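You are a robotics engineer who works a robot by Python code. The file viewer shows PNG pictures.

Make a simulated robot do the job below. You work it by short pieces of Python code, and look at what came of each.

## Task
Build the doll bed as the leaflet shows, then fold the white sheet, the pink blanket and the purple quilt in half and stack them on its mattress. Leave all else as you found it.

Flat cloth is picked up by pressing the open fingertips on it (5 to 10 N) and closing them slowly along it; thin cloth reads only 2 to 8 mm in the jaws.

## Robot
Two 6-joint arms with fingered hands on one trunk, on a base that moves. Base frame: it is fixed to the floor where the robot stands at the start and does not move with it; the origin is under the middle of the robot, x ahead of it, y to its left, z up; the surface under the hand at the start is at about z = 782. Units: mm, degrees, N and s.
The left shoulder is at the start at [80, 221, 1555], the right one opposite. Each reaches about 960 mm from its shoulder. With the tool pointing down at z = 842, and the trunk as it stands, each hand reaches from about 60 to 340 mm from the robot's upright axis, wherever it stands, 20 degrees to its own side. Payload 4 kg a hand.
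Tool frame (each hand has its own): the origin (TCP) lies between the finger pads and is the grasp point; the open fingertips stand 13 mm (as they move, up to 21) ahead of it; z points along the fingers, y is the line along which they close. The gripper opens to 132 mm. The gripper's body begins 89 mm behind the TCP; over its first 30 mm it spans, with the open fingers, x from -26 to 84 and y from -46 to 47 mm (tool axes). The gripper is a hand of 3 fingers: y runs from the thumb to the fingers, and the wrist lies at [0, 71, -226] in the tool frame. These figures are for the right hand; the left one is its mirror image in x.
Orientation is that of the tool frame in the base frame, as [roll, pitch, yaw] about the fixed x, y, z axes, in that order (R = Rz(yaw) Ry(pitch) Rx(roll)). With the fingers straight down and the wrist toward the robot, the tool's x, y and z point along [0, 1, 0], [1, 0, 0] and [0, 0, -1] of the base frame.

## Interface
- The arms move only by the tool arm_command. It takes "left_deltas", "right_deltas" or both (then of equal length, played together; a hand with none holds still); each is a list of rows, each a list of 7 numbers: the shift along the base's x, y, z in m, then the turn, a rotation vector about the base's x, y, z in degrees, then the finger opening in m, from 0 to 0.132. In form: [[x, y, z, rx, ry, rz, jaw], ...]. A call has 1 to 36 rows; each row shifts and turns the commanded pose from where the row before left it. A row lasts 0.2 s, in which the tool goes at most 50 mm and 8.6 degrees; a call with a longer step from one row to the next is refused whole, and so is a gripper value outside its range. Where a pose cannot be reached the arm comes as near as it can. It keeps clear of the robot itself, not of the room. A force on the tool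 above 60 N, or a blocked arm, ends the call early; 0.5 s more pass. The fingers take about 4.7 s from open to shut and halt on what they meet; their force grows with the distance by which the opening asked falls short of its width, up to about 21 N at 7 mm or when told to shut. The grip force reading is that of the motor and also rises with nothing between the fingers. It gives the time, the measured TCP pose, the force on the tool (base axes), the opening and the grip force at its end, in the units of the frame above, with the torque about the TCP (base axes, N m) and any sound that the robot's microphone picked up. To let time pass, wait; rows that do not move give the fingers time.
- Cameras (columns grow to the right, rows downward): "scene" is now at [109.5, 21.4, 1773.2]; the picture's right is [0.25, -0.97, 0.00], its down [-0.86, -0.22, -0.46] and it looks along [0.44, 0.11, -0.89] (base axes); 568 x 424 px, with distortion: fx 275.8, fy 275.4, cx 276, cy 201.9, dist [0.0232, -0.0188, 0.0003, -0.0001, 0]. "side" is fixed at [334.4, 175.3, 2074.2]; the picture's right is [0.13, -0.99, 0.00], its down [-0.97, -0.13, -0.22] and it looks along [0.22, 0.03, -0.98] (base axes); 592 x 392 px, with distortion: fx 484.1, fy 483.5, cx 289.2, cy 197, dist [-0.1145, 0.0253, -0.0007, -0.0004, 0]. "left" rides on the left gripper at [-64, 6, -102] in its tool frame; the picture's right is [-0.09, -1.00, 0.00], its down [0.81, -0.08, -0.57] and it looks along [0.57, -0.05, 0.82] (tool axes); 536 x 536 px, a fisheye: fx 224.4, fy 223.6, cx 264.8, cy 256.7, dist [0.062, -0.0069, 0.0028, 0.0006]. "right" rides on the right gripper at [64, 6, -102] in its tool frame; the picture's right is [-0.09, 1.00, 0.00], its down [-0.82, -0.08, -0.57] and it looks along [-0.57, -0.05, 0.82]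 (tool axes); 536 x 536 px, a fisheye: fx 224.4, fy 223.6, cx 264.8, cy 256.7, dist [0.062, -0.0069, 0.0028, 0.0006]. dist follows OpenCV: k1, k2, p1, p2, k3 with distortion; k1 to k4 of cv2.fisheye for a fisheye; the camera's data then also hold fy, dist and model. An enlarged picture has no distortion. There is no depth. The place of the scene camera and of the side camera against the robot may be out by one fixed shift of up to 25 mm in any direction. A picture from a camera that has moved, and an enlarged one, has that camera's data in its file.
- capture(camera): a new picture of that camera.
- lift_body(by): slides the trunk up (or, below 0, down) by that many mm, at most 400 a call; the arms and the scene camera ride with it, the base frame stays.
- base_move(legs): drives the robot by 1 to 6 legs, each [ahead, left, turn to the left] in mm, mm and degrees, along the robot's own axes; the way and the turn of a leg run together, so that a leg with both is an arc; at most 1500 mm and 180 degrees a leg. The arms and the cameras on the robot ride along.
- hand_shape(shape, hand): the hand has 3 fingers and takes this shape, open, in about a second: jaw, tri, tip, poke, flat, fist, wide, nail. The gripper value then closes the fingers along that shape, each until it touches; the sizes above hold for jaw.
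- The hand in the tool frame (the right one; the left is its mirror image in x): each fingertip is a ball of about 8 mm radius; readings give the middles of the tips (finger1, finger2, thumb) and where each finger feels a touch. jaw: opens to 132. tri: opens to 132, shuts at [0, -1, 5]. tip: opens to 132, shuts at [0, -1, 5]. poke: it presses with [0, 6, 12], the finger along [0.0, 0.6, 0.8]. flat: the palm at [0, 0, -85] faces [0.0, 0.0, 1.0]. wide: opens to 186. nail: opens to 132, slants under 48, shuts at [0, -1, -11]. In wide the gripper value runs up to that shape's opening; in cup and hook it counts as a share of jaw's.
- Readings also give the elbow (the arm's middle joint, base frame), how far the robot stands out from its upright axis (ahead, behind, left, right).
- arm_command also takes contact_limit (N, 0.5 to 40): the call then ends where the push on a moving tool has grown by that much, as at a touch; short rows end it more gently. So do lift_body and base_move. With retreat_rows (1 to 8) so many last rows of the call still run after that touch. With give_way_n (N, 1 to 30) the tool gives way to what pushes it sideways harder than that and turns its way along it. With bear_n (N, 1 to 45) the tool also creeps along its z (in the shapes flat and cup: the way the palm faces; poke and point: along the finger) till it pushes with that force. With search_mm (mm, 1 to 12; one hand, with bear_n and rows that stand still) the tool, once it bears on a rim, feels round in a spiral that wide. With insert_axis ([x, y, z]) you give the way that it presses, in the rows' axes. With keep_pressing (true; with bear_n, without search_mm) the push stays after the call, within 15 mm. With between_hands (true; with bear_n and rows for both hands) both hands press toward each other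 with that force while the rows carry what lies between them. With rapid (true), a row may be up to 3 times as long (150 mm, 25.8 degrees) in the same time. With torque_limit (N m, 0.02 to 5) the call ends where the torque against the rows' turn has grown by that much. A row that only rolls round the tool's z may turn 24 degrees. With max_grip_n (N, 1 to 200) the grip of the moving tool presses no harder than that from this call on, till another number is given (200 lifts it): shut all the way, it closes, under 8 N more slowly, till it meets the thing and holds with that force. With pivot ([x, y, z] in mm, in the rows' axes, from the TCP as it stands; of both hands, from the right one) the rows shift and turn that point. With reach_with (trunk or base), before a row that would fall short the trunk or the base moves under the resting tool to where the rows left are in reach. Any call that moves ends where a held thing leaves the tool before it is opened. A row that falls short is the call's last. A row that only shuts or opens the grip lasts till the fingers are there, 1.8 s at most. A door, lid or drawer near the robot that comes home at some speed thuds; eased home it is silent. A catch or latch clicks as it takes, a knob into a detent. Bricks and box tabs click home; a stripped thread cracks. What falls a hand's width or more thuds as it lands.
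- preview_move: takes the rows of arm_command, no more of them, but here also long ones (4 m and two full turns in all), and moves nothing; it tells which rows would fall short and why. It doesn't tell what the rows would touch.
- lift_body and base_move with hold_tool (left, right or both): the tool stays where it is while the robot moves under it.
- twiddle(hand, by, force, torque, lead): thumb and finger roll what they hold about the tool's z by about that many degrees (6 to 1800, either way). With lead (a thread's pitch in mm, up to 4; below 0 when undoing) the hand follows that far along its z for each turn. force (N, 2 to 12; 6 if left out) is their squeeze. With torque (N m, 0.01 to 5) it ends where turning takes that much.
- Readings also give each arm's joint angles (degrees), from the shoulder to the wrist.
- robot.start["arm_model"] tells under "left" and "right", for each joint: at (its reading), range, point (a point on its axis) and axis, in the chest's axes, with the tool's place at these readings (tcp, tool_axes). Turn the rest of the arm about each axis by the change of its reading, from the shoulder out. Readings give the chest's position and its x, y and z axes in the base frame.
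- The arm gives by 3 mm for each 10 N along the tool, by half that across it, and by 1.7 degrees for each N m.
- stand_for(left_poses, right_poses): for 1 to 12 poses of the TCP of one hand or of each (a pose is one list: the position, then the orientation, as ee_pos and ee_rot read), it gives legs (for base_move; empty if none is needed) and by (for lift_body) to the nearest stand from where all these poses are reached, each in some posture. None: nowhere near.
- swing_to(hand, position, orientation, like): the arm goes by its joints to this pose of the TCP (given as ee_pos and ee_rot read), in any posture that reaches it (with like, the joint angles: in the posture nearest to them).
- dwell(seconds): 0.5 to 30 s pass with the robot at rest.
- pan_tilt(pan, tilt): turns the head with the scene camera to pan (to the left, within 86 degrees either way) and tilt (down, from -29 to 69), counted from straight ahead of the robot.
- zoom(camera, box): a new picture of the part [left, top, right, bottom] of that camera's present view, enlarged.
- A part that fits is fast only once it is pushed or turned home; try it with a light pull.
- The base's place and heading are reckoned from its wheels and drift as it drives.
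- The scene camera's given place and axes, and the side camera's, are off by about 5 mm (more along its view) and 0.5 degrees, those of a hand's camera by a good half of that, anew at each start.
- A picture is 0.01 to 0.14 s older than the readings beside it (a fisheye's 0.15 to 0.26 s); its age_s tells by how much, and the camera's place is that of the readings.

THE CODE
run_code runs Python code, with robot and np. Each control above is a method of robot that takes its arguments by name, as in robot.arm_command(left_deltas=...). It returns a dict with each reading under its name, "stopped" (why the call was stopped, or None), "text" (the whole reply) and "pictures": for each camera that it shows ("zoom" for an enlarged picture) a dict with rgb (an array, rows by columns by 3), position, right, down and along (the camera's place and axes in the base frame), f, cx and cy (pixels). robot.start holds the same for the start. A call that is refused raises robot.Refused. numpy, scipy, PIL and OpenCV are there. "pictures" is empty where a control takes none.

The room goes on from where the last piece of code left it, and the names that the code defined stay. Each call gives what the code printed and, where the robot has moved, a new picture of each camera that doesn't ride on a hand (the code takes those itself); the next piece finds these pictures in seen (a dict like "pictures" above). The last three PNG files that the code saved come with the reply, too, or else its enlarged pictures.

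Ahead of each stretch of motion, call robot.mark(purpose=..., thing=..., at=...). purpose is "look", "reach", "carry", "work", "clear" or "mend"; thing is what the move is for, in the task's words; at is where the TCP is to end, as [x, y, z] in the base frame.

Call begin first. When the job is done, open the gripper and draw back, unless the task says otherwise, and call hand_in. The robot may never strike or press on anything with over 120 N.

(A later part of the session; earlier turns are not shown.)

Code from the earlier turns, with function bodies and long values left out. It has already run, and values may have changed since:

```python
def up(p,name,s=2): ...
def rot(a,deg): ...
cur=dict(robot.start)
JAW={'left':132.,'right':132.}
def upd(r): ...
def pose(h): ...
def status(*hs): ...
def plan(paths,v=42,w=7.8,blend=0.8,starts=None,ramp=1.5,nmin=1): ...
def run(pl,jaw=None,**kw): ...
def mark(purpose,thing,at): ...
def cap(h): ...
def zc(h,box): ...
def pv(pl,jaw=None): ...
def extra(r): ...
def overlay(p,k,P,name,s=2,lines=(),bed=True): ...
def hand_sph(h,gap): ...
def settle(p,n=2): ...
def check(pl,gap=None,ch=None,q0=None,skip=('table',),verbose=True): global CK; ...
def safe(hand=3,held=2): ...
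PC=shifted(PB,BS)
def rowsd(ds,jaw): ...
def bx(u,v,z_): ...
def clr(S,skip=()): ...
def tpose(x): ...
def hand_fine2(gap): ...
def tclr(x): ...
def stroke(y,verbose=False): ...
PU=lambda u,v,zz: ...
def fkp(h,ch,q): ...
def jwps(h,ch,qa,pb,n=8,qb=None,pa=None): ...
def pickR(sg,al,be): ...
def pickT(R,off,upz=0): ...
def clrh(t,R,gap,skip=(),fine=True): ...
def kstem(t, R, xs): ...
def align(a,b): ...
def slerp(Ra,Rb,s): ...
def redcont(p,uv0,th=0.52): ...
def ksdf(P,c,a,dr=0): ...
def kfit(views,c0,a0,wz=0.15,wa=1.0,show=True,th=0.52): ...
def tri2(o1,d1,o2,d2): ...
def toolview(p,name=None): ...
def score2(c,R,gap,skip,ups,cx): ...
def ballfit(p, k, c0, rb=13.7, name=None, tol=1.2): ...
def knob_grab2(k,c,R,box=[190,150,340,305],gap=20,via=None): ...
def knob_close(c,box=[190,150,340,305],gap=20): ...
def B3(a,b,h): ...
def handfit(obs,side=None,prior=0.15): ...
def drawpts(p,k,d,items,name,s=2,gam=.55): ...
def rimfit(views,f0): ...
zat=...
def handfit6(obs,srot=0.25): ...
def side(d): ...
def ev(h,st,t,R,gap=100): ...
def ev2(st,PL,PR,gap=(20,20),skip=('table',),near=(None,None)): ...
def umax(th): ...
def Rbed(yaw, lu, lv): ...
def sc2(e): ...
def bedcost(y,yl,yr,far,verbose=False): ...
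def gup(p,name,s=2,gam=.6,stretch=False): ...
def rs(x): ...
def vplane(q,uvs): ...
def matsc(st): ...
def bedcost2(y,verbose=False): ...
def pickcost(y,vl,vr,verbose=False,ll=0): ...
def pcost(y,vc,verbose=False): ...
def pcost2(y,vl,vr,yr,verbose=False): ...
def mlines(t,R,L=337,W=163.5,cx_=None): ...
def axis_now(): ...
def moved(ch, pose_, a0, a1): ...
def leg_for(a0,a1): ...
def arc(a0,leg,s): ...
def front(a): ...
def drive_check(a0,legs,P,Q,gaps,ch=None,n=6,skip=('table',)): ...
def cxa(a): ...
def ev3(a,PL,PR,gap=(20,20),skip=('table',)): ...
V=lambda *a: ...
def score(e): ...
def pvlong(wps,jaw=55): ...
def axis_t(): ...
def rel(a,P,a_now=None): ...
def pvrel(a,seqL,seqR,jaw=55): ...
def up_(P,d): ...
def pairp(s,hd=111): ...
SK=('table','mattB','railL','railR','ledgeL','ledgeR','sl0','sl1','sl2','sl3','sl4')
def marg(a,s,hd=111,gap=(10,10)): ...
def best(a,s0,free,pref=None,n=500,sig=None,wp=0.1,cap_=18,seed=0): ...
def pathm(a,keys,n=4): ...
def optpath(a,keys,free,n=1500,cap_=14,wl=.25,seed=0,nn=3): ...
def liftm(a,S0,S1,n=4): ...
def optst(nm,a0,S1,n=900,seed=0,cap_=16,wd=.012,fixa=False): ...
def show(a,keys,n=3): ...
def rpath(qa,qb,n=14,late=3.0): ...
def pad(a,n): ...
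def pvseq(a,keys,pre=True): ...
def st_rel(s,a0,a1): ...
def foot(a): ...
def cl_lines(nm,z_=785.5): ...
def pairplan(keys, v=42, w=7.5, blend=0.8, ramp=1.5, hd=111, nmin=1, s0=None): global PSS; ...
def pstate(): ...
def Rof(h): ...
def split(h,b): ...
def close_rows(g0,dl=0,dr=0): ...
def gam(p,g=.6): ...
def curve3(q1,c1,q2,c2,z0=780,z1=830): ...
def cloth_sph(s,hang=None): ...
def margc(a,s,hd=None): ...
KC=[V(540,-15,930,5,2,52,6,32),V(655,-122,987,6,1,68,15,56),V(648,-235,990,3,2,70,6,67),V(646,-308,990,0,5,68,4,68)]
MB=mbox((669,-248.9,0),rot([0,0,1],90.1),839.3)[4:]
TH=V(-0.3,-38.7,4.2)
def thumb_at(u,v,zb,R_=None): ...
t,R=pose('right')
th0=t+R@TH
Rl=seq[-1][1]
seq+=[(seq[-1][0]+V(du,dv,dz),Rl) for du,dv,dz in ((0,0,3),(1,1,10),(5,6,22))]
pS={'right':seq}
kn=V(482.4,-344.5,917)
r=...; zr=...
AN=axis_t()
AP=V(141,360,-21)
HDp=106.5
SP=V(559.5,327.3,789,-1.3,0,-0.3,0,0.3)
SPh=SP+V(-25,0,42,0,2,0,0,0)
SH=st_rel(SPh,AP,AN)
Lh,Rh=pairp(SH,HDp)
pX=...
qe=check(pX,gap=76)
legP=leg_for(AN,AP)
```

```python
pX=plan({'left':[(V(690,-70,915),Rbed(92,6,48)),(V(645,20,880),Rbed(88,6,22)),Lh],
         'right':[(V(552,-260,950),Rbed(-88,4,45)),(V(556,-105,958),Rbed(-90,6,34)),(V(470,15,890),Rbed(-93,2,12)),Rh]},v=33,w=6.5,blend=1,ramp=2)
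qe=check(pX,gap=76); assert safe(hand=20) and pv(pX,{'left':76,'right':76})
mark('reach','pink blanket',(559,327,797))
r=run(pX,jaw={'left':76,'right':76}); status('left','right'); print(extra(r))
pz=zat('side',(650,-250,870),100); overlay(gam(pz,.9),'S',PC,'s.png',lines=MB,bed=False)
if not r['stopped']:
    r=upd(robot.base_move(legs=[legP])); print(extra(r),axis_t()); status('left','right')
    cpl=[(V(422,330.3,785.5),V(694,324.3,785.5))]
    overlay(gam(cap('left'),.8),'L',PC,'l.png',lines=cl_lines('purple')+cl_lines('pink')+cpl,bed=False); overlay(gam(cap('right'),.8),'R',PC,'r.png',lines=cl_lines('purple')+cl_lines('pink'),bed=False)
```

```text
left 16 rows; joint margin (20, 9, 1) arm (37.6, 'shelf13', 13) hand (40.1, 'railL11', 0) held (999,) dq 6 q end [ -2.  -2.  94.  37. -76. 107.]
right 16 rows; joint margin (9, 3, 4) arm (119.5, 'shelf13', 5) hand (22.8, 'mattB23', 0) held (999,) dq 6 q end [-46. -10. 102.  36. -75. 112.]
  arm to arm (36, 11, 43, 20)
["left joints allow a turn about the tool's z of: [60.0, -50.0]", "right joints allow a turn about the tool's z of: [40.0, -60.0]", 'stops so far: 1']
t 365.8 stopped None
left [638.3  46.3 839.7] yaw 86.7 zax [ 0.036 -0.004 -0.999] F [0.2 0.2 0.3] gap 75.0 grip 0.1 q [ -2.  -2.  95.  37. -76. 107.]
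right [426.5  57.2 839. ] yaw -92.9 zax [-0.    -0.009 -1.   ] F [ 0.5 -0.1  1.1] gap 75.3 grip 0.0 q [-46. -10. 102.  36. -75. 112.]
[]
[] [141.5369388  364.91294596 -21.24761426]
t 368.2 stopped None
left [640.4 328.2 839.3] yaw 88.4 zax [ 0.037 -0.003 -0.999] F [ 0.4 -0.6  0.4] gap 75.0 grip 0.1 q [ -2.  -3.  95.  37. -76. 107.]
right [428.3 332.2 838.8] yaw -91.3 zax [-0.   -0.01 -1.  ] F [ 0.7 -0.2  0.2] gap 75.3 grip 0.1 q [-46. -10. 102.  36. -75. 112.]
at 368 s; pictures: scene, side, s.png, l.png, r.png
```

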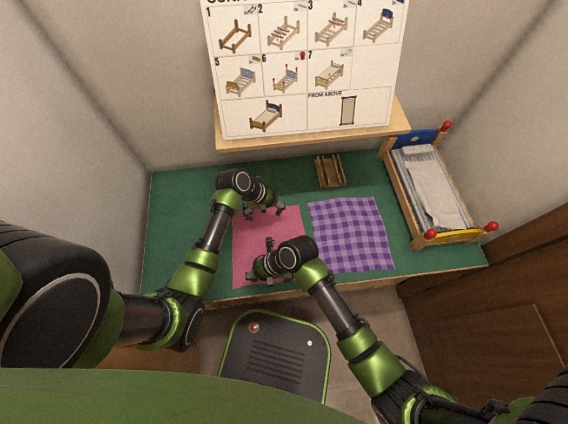

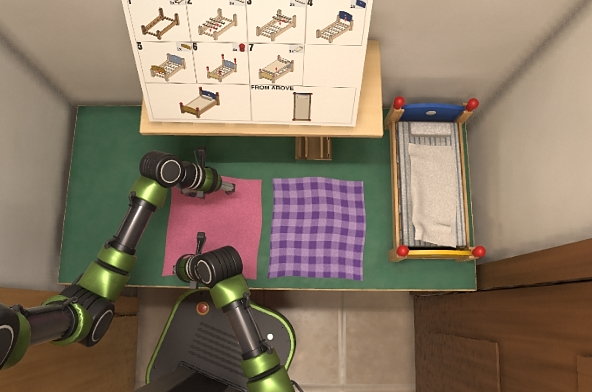

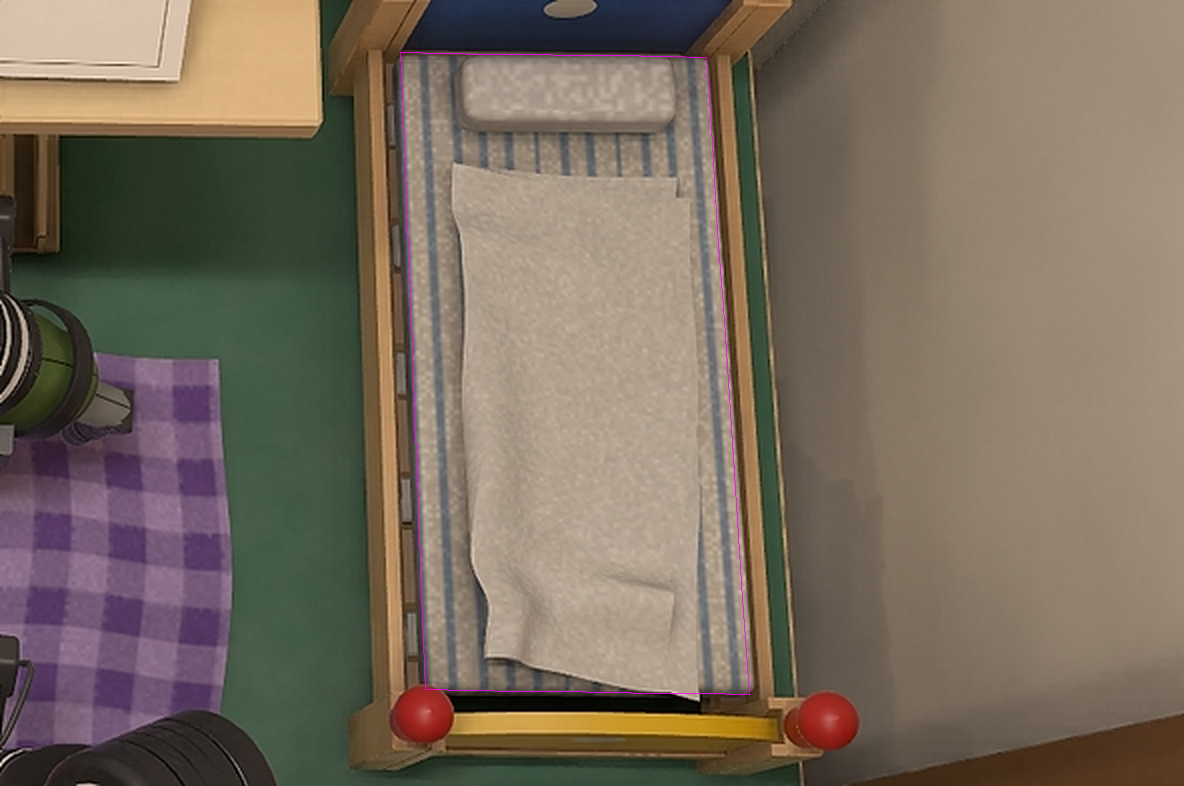

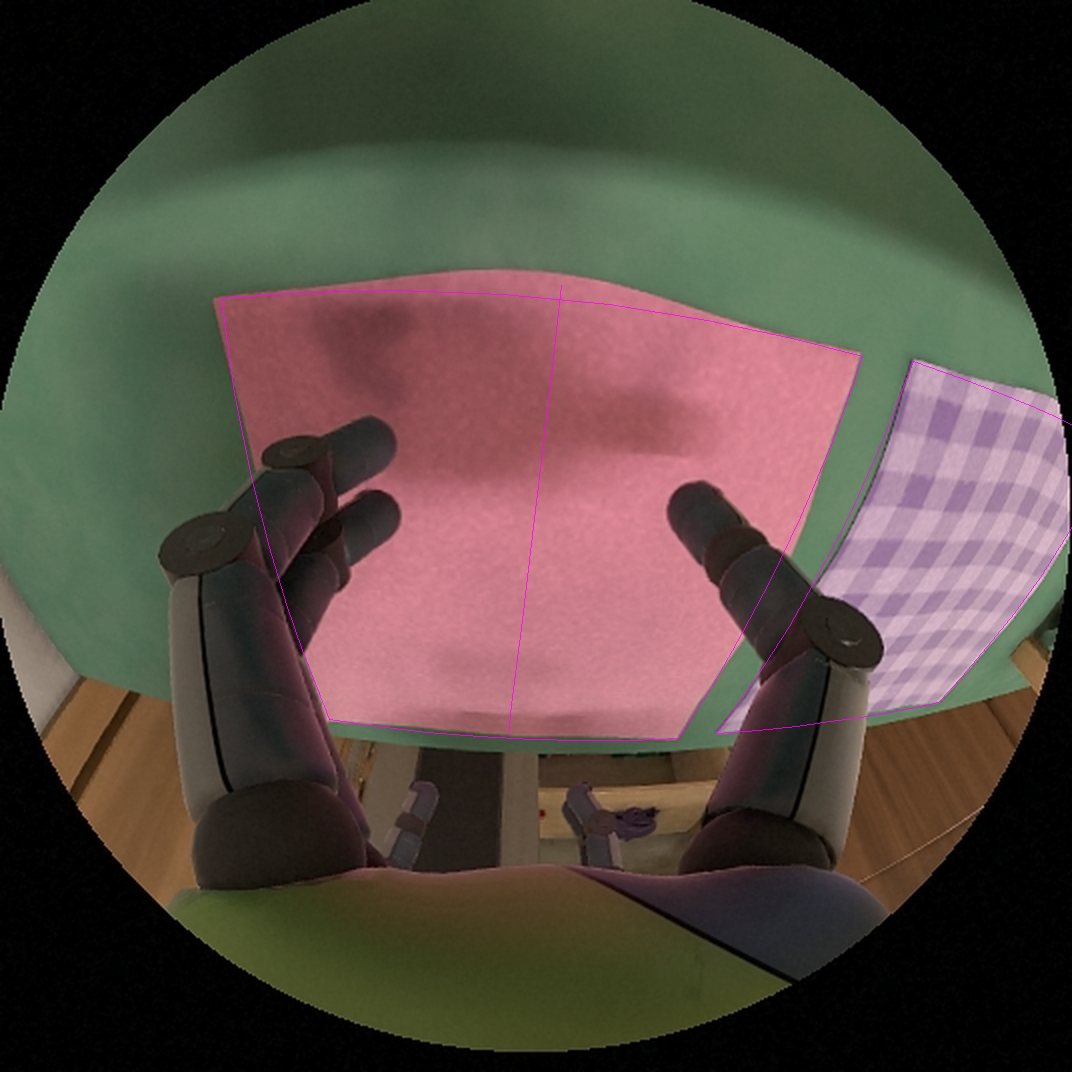

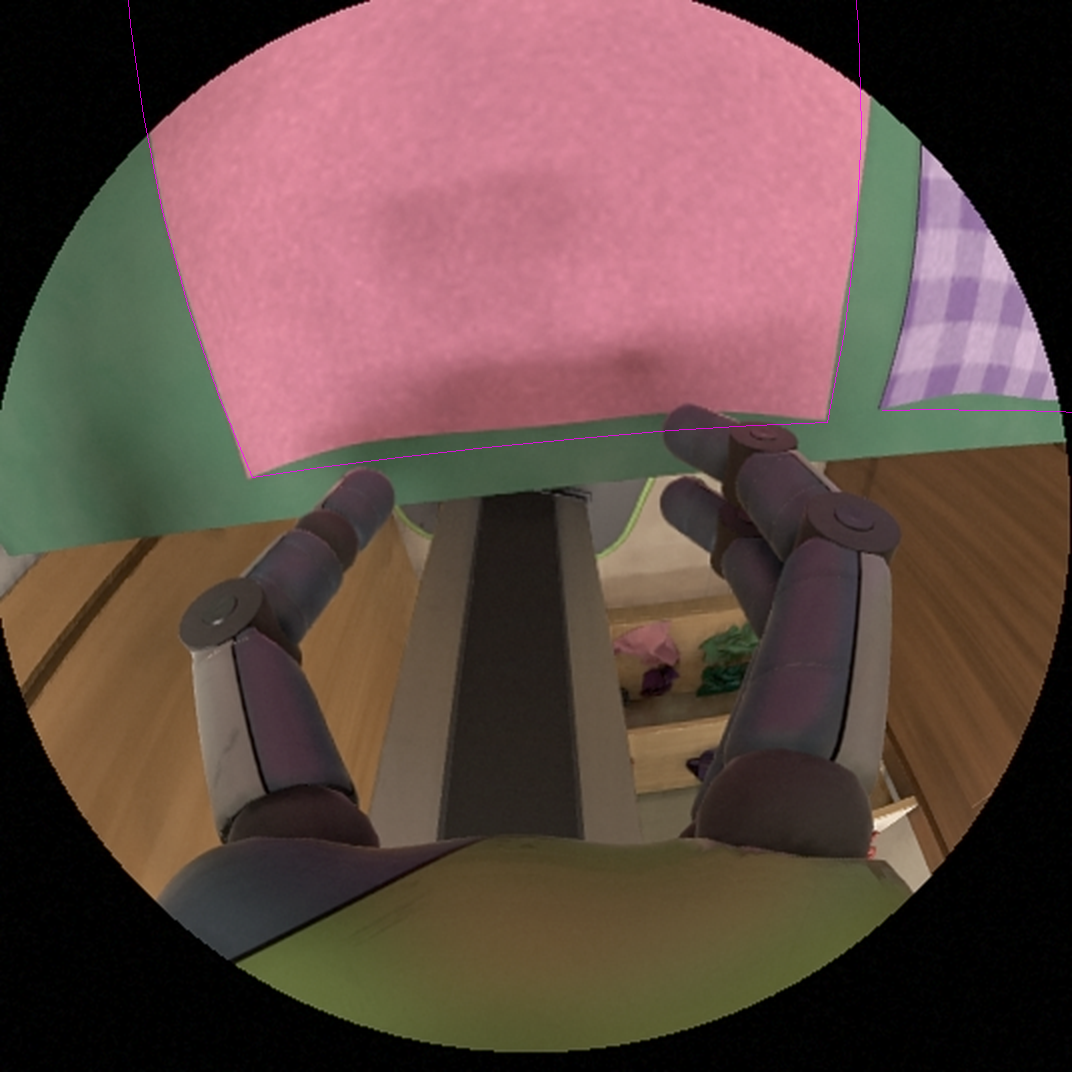

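```python
PS,h0=pstate(); SP=V(559.5,328,789,-1.0,0,-0.3,0,0.3)
pP=pairplan([SP+V(-3,0,14,0,0,0,0,0),SP+V(0,0,5,0,0,0,0,0)],v=12,w=3,ramp=1.5,hd=[h0,HDp,HDp])
check(pP,gap=76); assert safe() and pv(pP)
r=run(settle(pP,2)); status('left','right')
F0_={h:np.array(cur[h+'_mean force']) for h in ('left','right')}; T0_={h:np.array(cur[h+'_ft_torque']) for h in ('left','right')}; print(F0_,T0_)
def split(h):
    R_=Rof(h); tq=R_.T@(np.array(cur[h+'_ft_torque'])-T0_[h]); F=R_.T@(np.array(cur[h+'_force'])-F0_[h])
    return F.round(1),tq.round(3),'cop y',round((tq[0]*1000+13*F[1])/F[2],1),'cop x',round((13*F[0]-tq[1]*1000)/F[2],1)
mark('work','pink blanket',(559,328,797))
rows=rowsd([(0,0,-2),(0,0,-1)]+[(0,0,0)]*5,76)
r=upd(robot.arm_command(left_deltas=rows,right_deltas=rows,bear_n=9,keep_pressing=True)); status('left','right'); print(extra(r)); print(cur['left_fingertips'],cur['right_fingertips']); print(split('left')); print(split('right'))
```

```text
left 6 rows; joint margin (24, 0, 1) arm (36.6, 'shelf13', 1) hand (65.6, 'shelf8', 0) held (999,) dq 3 q end [ -0.   4.  81.  39. -73. 103.]
right 6 rows; joint margin (16, 0, 1) arm (191.9, 'table13', 5) hand (231.1, 'shelf8', 4) held (999,) dq 2 q end [-44.  -5.  91.  38. -72. 106.]
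  arm to arm (73, 0, 43, 20)
["left joints allow a turn about the tool's z of: [80.0, -50.0]", "right joints allow a turn about the tool's z of: [50.0, -70.0]", 'stops so far: 1']
t 369.9 stopped None
left [665.9 325.1 802.2] yaw 88.9 zax [-0.003  0.004 -1.   ] F [ 0.1 -0.1  0.1] gap 75.0 grip 0.1 q [ -1.   3.  82.  39. -74. 103.]
right [452.7 328.7 801.8] yaw -90.8 zax [-0.002  0.    -1.   ] F [0.2 0.1 0.6] gap 75.3 grip 0.1 q [-44.  -6.  92.  38. -72. 106.]
{'left': array([ 0.27, -0.06, -0.05]), 'right': array([0.33, 0.17, 0.56])} {'left': array([0.02, 0.01, 0.02]), 'right': array([-0.03,  0.03,  0.02])}
t 371.9 stopped None
left [665.7 325.  796.9] yaw 88.9 zax [ 0.002  0.003 -1.   ] F [-2.1  1.5  9.3] gap 76.3 grip 0.1 q [ -1.   3.  81.  39. -72. 102.]
right [452.8 329.1 797.1] yaw -90.9 zax [ 0.003 -0.005 -1.   ] F [-1.4 -1.4 10.6] gap 77.5 grip 0.1 q [-44.  -6.  91.  38. -71. 106.]
['left_mean force: [-2.14, 0.83, 10.2]', 'right_mean force: [-0.71, -0.87, 10.31]']
[[-12.0, 45.8, 5.0], [11.9, 45.8, 5.1], [0.0, -47.3, 5.5]] [[10.7, 45.5, 5.7], [-12.0, 46.0, 5.2], [0.3, -46.5, 5.5]]
(array([ 2.4,  1.5, -9.3]), array([ 0.014, -0.039, -0.   ]), 'cop y', np.float64(-3.6), 'cop x', np.float64(-7.5))
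(array([ -1.7,   1.7, -10. ]), array([-0.056, -0.046,  0.02 ]), 'cop y', np.float64(3.4), 'cop x', np.float64(-2.4))
at 372 s; pictures: scene, side
```

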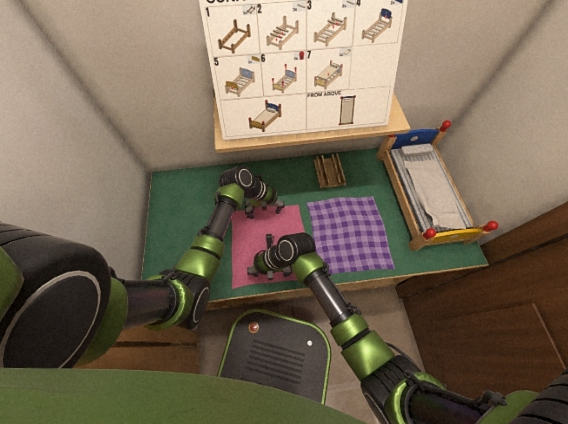

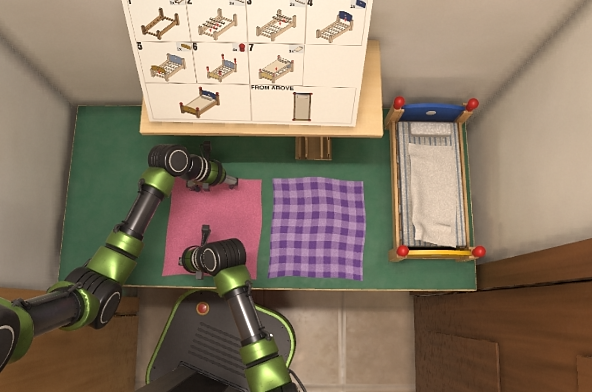

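```python
rows=rowsd([(0,0,0)]*3,0)
r=upd(robot.arm_command(left_deltas=rows,right_deltas=rows,bear_n=8)); JAW['left']=JAW['right']=0
def tipd(h):
    T=np.array(cur[h+'_fingertips']); return T.tolist(),np.linalg.norm(T[:2]-T[2],axis=1).round(1)
status('left','right'); print(extra(r)); print(tipd('left'),tipd('right'))
up(gam(cap('left'),.7),'l.png',2); up(gam(cap('right'),.7),'r.png',2)
overlay(zat('side',(559,328,820),85),'S',PC,'s.png',lines=cl_lines('pink')+cpl,bed=False)
```

```text
t 375.3 stopped stopped in row 3 (left hand): the held thing left the tool; the commanded pose is now the measured one
left [666.8 325.  796.9] yaw 88.9 zax [ 0.002  0.01  -1.   ] F [-1.3  0.5  5.5] gap 20.1 grip 0.2 q [ -1.   4.  81.  38. -72. 103.]
right [452.6 330.  794.9] yaw -90.9 zax [ 0.002 -0.004 -1.   ] F [0.1 0.4 3.5] gap 11.5 grip 21.2 q [-44.  -6.  90.  38. -71. 105.]
['left_mean force: [-0.47, 2.61, 4.63]', 'right_mean force: [-0.97, -1.02, 8.88]', 'stopped in row 3 (left hand): the held thing left the tool; the commanded pose is now the measured one']
([[-12.1, 20.6, 4.5], [12.4, 18.7, 4.9], [1.1, -16.2, 3.9]], array([39.1, 36.7])) ([[11.6, 8.4, 3.5], [-11.8, 11.3, 2.5], [0.2, -3.7, -0.9]], array([17.2, 19.5]))
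at 376 s; pictures: scene, side, l.png, r.png, s.png
```

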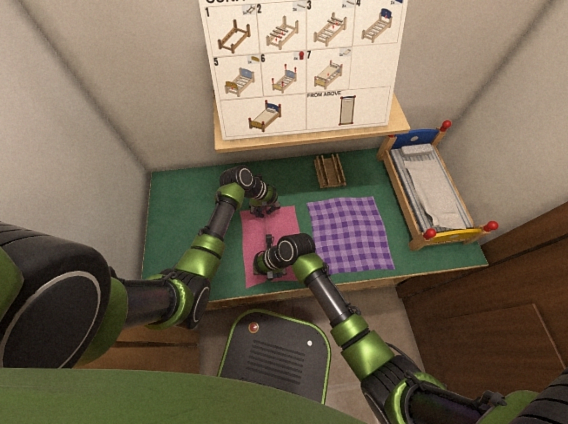

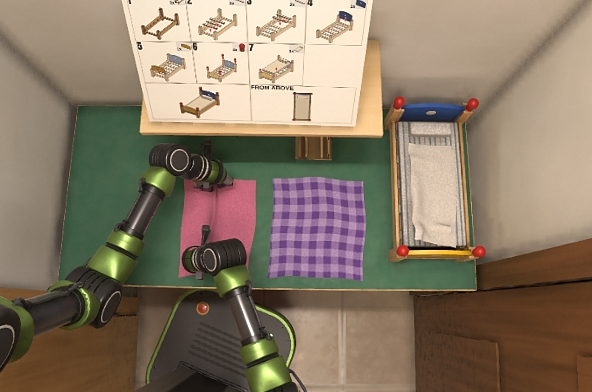

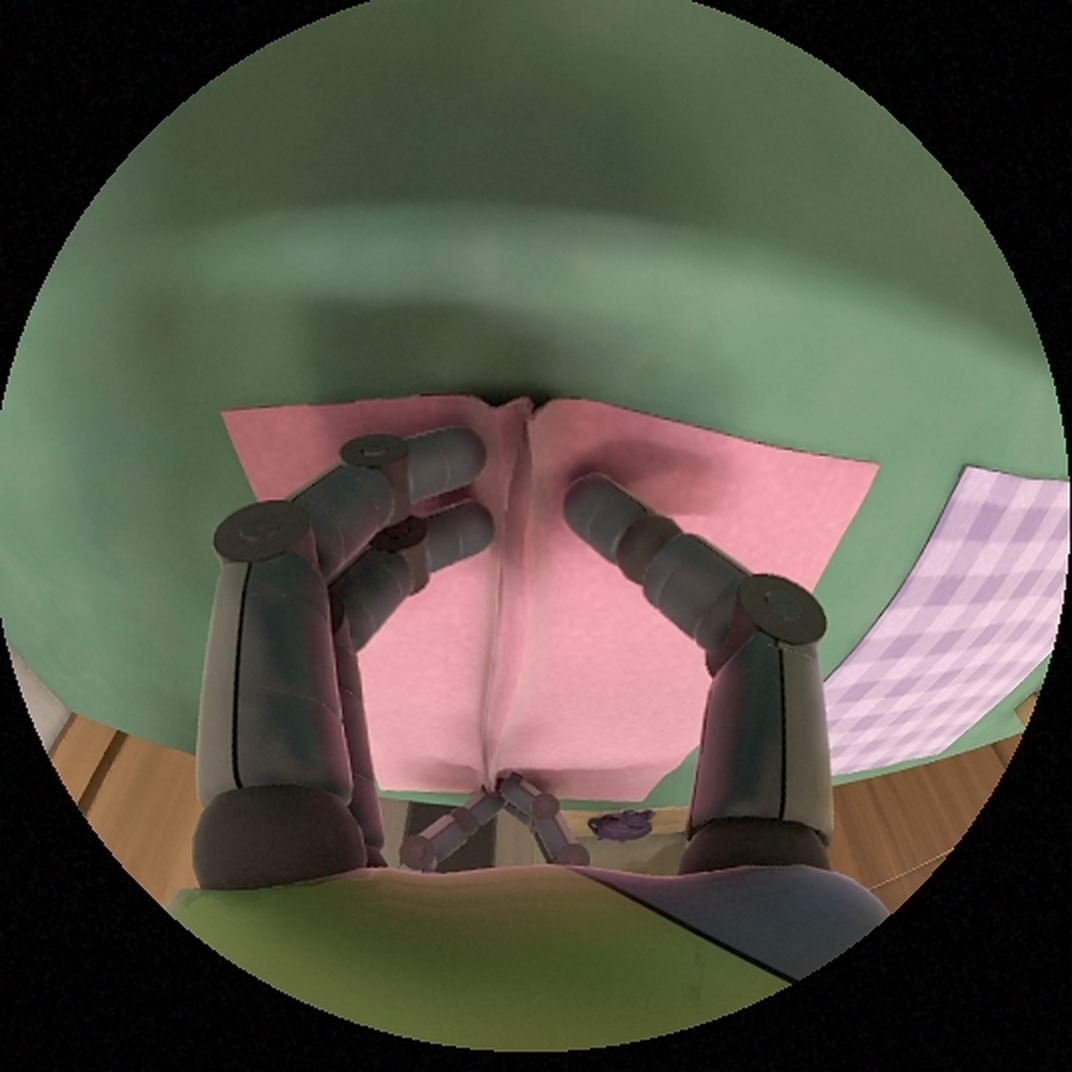

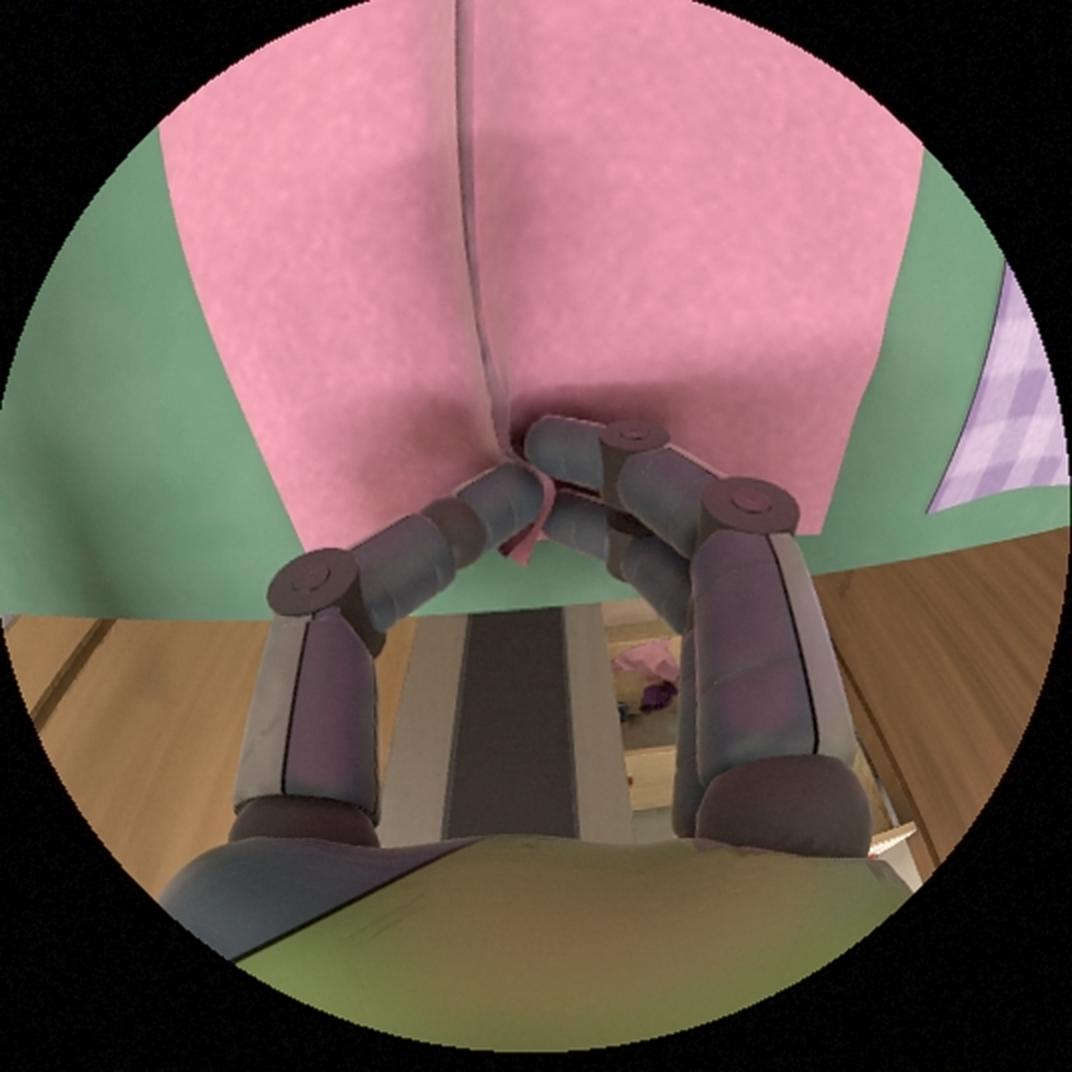

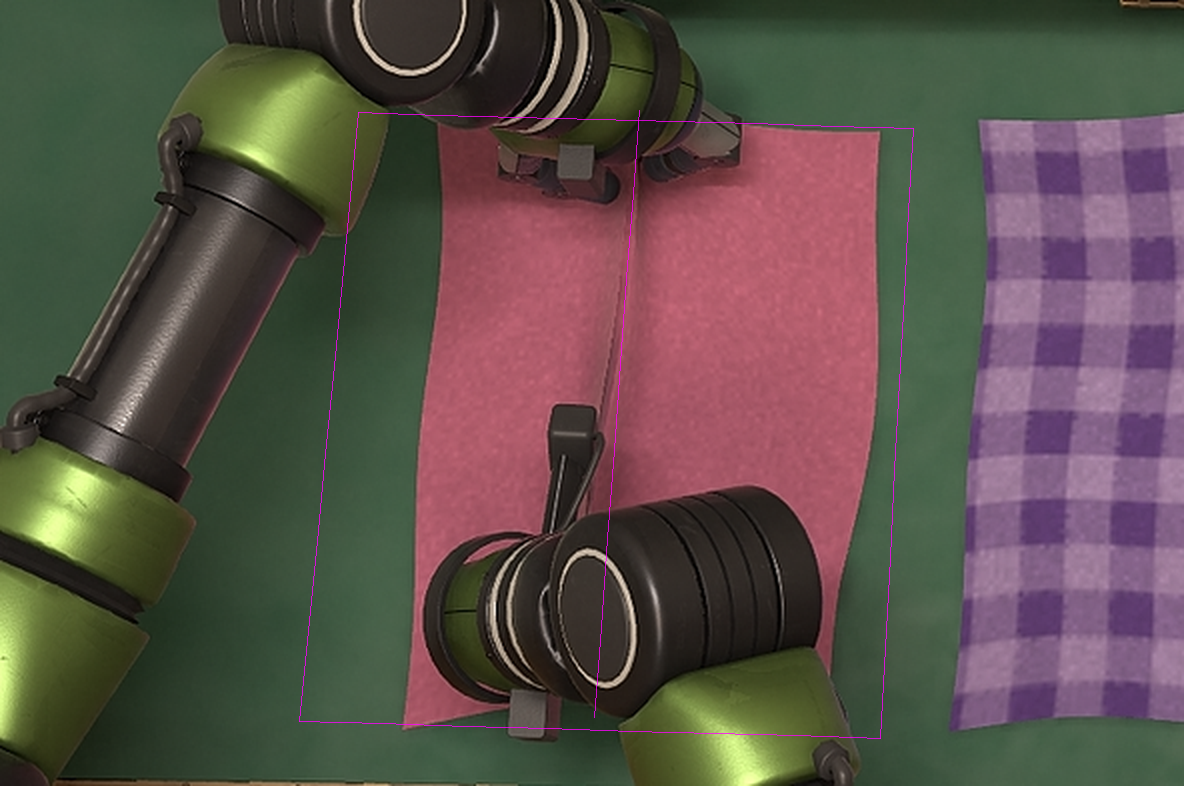

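```python
r=upd(robot.arm_command(left_deltas=rowsd([(0,0,0)]*2,0),bear_n=5))
status('left','right'); print(extra(r)); print(tipd('left'),tipd('right'))
up(gam(zc('left',[170,150,370,350]),.7),'l.png',2); up(gam(zc('right',[170,150,370,350]),.7),'r.png',2)
overlay(zat('side',(559,328,820),85),'S',PC,'s.png',lines=cl_lines('pink')+cpl,bed=False)
```

```text
t 376.8 stopped None
left [666.5 325.2 796.1] yaw 88.9 zax [ 0.    0.01 -1.  ] F [-0.7  0.4  0.5] gap 5.0 grip 20.9 q [ -1.   4.  81.  38. -72. 103.]
right [452.7 330.1 795.2] yaw -90.9 zax [-0.    -0.003 -1.   ] F [-0.2  0.3  4.3] gap 9.9 grip 20.9 q [-44.  -6.  91.  38. -71. 105.]
['left_mean force: [-1.26, 2.22, 4.34]', 'right_mean force: [-0.4, -0.22, 4.84]']
([[-12.2, 4.9, 3.6], [11.7, 3.4, 3.3], [-0.3, -9.1, 2.2]], array([18.4, 17.4])) ([[11.6, 8.4, 3.5], [-11.5, 9.7, 3.3], [-0.6, -4.0, -0.9]], array([17.9, 18. ]))
at 377 s; pictures: scene, side, l.png, r.png, s.png
```

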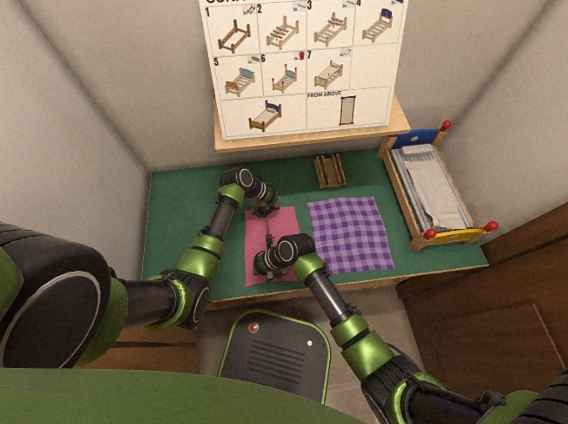

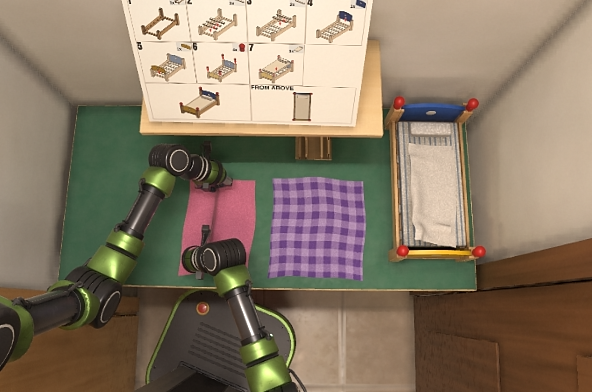

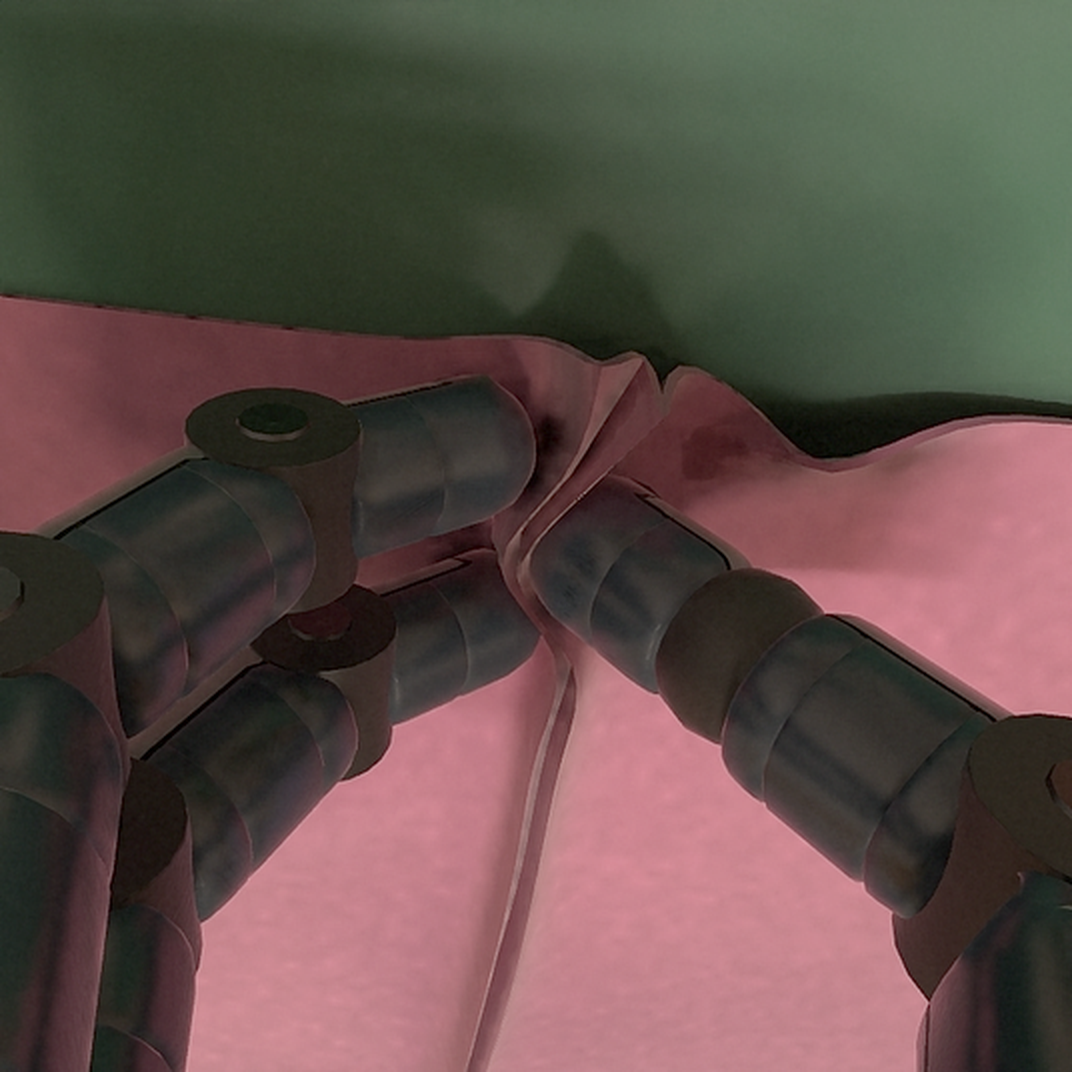

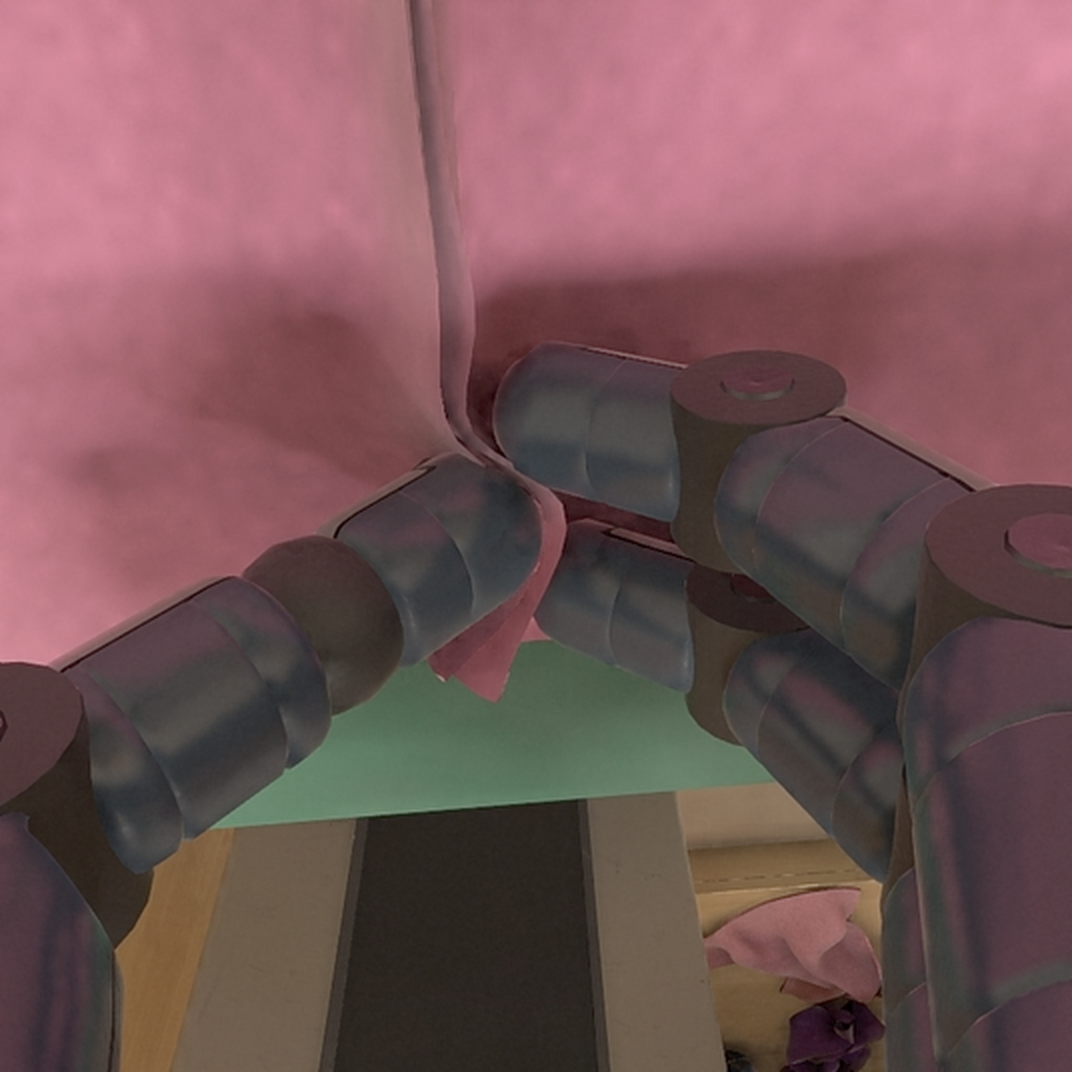

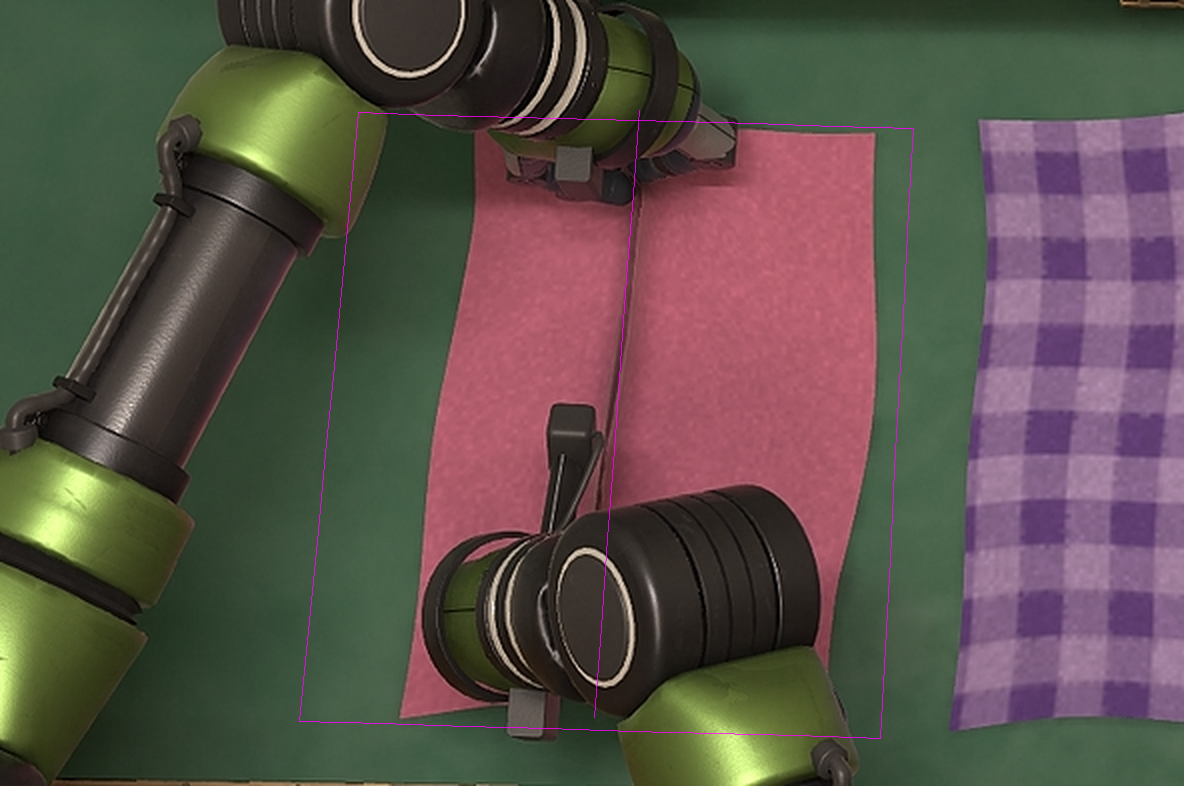

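```python
PS,h0=pstate(); APn=axis_t(); ABt=V(141,101,-22.8); print(PS.round(1),h0,APn)
SC2=V(545,48,928,1,2,52,5,30); C2=st_rel(SC2,ABt,APn); print(C2.round(1))
KL=[PS+V(-2,0,12,0,0,2,0,1),PS+V(-8,0,45,1,1,20,1,9),PS+V(-12,0,95,2,2,41,3,21),C2]
HDm=103.5; show(APn,[PS]+KL,2); print('at bed'); show(ABt,[SC2,KC[1]],5)
pL=pairplan(KL,v=16,w=4.5,blend=1,ramp=2.5,hd=[h0,h0-1,h0-3,h0-3.5,h0-3.5]); qe=check(pL,gap=10); print(pv(pL))
```

```text
[559.6 327.7 787.7  -1.3  -0.   -0.6   0.    0.2] 106.90298335329915 [141.52501589 364.81365928 -21.24761426]
[546.8 322.8 928.    2.6   2.   52.    5.   30. ]
[559. 328. 794.  -1.  -0.   0.   0.   1.] 21 L 29 1 49 shelf13 88 shelf8 R 21 1 192 table13 230 shelf8 aa 72 cl 99 
[558. 328. 800.  -1.  -0.   1.   0.   1.] 20 L 28 1 45 shelf13 83 shelf8 R 21 1 199 table13 228 shelf8 aa 72 cl 99 
[555. 328. 816.  -1.   0.  10.   1.   5.] 20 L 26 1 43 shelf13 79 shelf8 R 21 1 208 shelf13 224 shelf8 aa 73 cl 99 
[552. 328. 833.  -0.   1.  19.   1.   9.] 21 L 24 1 52 shelf13 80 shelf8 R 21 1 206 shelf13 222 shelf8 aa 75 cl 99 
[550. 328. 858.   0.   1.  30.   2.  15.] 22 L 22 1 74 shelf13 88 shelf8 R 22 1 206 shelf13 220 shelf6 aa 78 cl 99 
[548. 328. 883.   1.   2.  40.   3.  21.] 22 L 22 1 102 shelf13 96 shelf9 R 24 1 210 shelf13 210 shelf6 aa 73 cl 224.2 rack30
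[547. 325. 905.   2.   2.  46.   4.  26.] 21 L 21 1 112 shelf13 87 shelf10 R 21 4 214 shelf13 201 shelf6 aa 69 cl 224.1 rack30
[547. 323. 928.   3.   2.  52.   5.  30.] 16 L 20 1 122 shelf13 80 shelf10 R 16 4 221 shelf13 196 shelf6 aa 66 cl 224.7 shelf32
at bed
[567.  14. 940.   2.   2.  55.   7.  35.] 13 L 23 1 56 shelf13 66 shelf10 R 13 4 202 rdoor0 135 kNL17 aa 83 cl 50.5 rackY30
[589. -20. 952.   3.   2.  58.   9.  40.] 11 L 27 1 52 shelf13 56 shelf1 R 11 4 201 shelf13 101 kNL17 aa 93 cl 44.1 rackY30
[611. -54. 963.   4.   1.  62.  11.  46.] 11 L 30 1 52 shelf13 50 shelf1 R 11 4 192 shelf13 74 kNL17 aa 96 cl 62.4 rackY30
[633. -88. 975.   5.   1.  65.  13.  51.] 11 L 35 1 54 shelf13 44 shelf1 R 11 4 183 shelf13 60 kNL17 aa 99 cl 30.2 kNL1
[ 655. -122.  987.    6.    1.   68.   15.   56.] 13 L 39 1 56 shelf11 39 shelf1 R 13 4 174 shelf13 66 kNL23 aa 102 cl 22.2 railL0
left 15 rows; joint margin (20, 12, 1) arm (42.7, 'shelf13', 3) hand (78.4, 'shelf8', 4) held (999,) dq 5 q end [ 23.  -6.  89.  92. -88.  83.]
right 15 rows; joint margin (16, 13, 4) arm (188.8, 'table13', 0) hand (195.4, 'shelf6', 14) held (999,) dq 3 q end [-62.   0. 109.   6. -99. 127.]
  arm to arm (67, 13, 7, 15)
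True
at 377 s; pictures: scene, side
```

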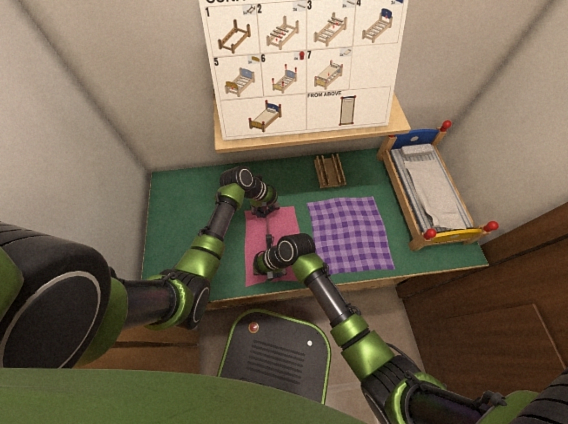

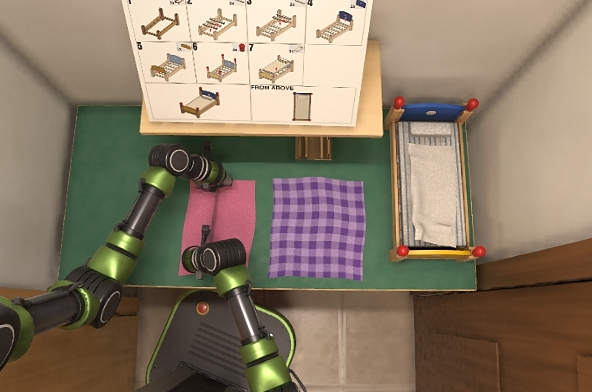

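```python
def lift_checked(pL,k=4):
    r=run({h:pL[h][:k] for h in pL}); status('left','right'); print(tipd('left'),tipd('right'))
    ok=not r['stopped'] and min(tipd('left')[1].min(),tipd('right')[1].min())>15.5
    if ok:
        r=run(settle({h:pL[h][k:] for h in pL},3)); status('left','right'); print(extra(r)); print(tipd('left'),tipd('right'))
    return ok
print(lift_checked(pL,4))
pl_=cap('left'); pr_=cap('right'); up(gam(pl_,.7),'l.png',2); up(gam(pr_,.7),'r.png',2); pz=zat('side',(547,320,880),80); up(gam(pz,.8),'s.png',2)
```

```text
["left joints allow a turn about the tool's z of: [70.0, -60.0]", "right joints allow a turn about the tool's z of: [40.0, -70.0]", 'stops so far: 1']
t 378.9 stopped None
left [660.  327.8 823.5] yaw 89.4 zax [ 0.009 -0.174 -0.985] F [-0.  -0.1 -0.7] gap 5.0 grip 20.6 q [  5.  -0.  87.  49. -75.  97.]
right [449.8 329.4 822.6] yaw -91.0 zax [ 0.007 -0.089 -0.996] F [ 0.5 -0.1 -0.1] gap 9.0 grip 20.7 q [-47.  -6.  96.  32. -75. 113.]
([[-12.2, 4.9, 3.6], [11.7, 3.4, 3.3], [-0.3, -9.1, 2.2]], array([18.4, 17.4])) ([[12.3, 8.6, 2.8], [-11.5, 9.7, 3.3], [-0.6, -4.0, -0.9]], array([18.4, 18. ]))
["left joints allow a turn about the tool's z of: [50.0, -80.0]", "right joints allow a turn about the tool's z of: [40.0, -20.0]", 'stops so far: 1']
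t 382.6 stopped None
left [649.6 333.7 932.1] yaw 92.7 zax [ 0.071 -0.786 -0.614] F [-0.7  0.7 -2.1] gap 4.7 grip 20.7 q [ 23.  -6.  90.  92. -88.  82.]
right [442.3 321.8 934.8] yaw -87.0 zax [ 0.109 -0.497 -0.861] F [0.8 0.2 0.2] gap 8.7 grip 20.9 q [ -62.   -0.  109.    6. -100.  127.]
['left_mean force: [-0.86, 0.59, -2.06]', 'right_mean force: [0.79, 0.13, 0.28]']
([[-12.2, 4.9, 3.6], [11.7, 3.4, 3.3], [-0.3, -9.1, 2.2]], array([18.4, 17.4])) ([[12.3, 8.6, 2.8], [-11.5, 9.7, 3.3], [0.9, -2.4, 0.4]], array([16. , 17.6]))
True
at 383 s; pictures: scene, side, l.png, r.png, s.png
```

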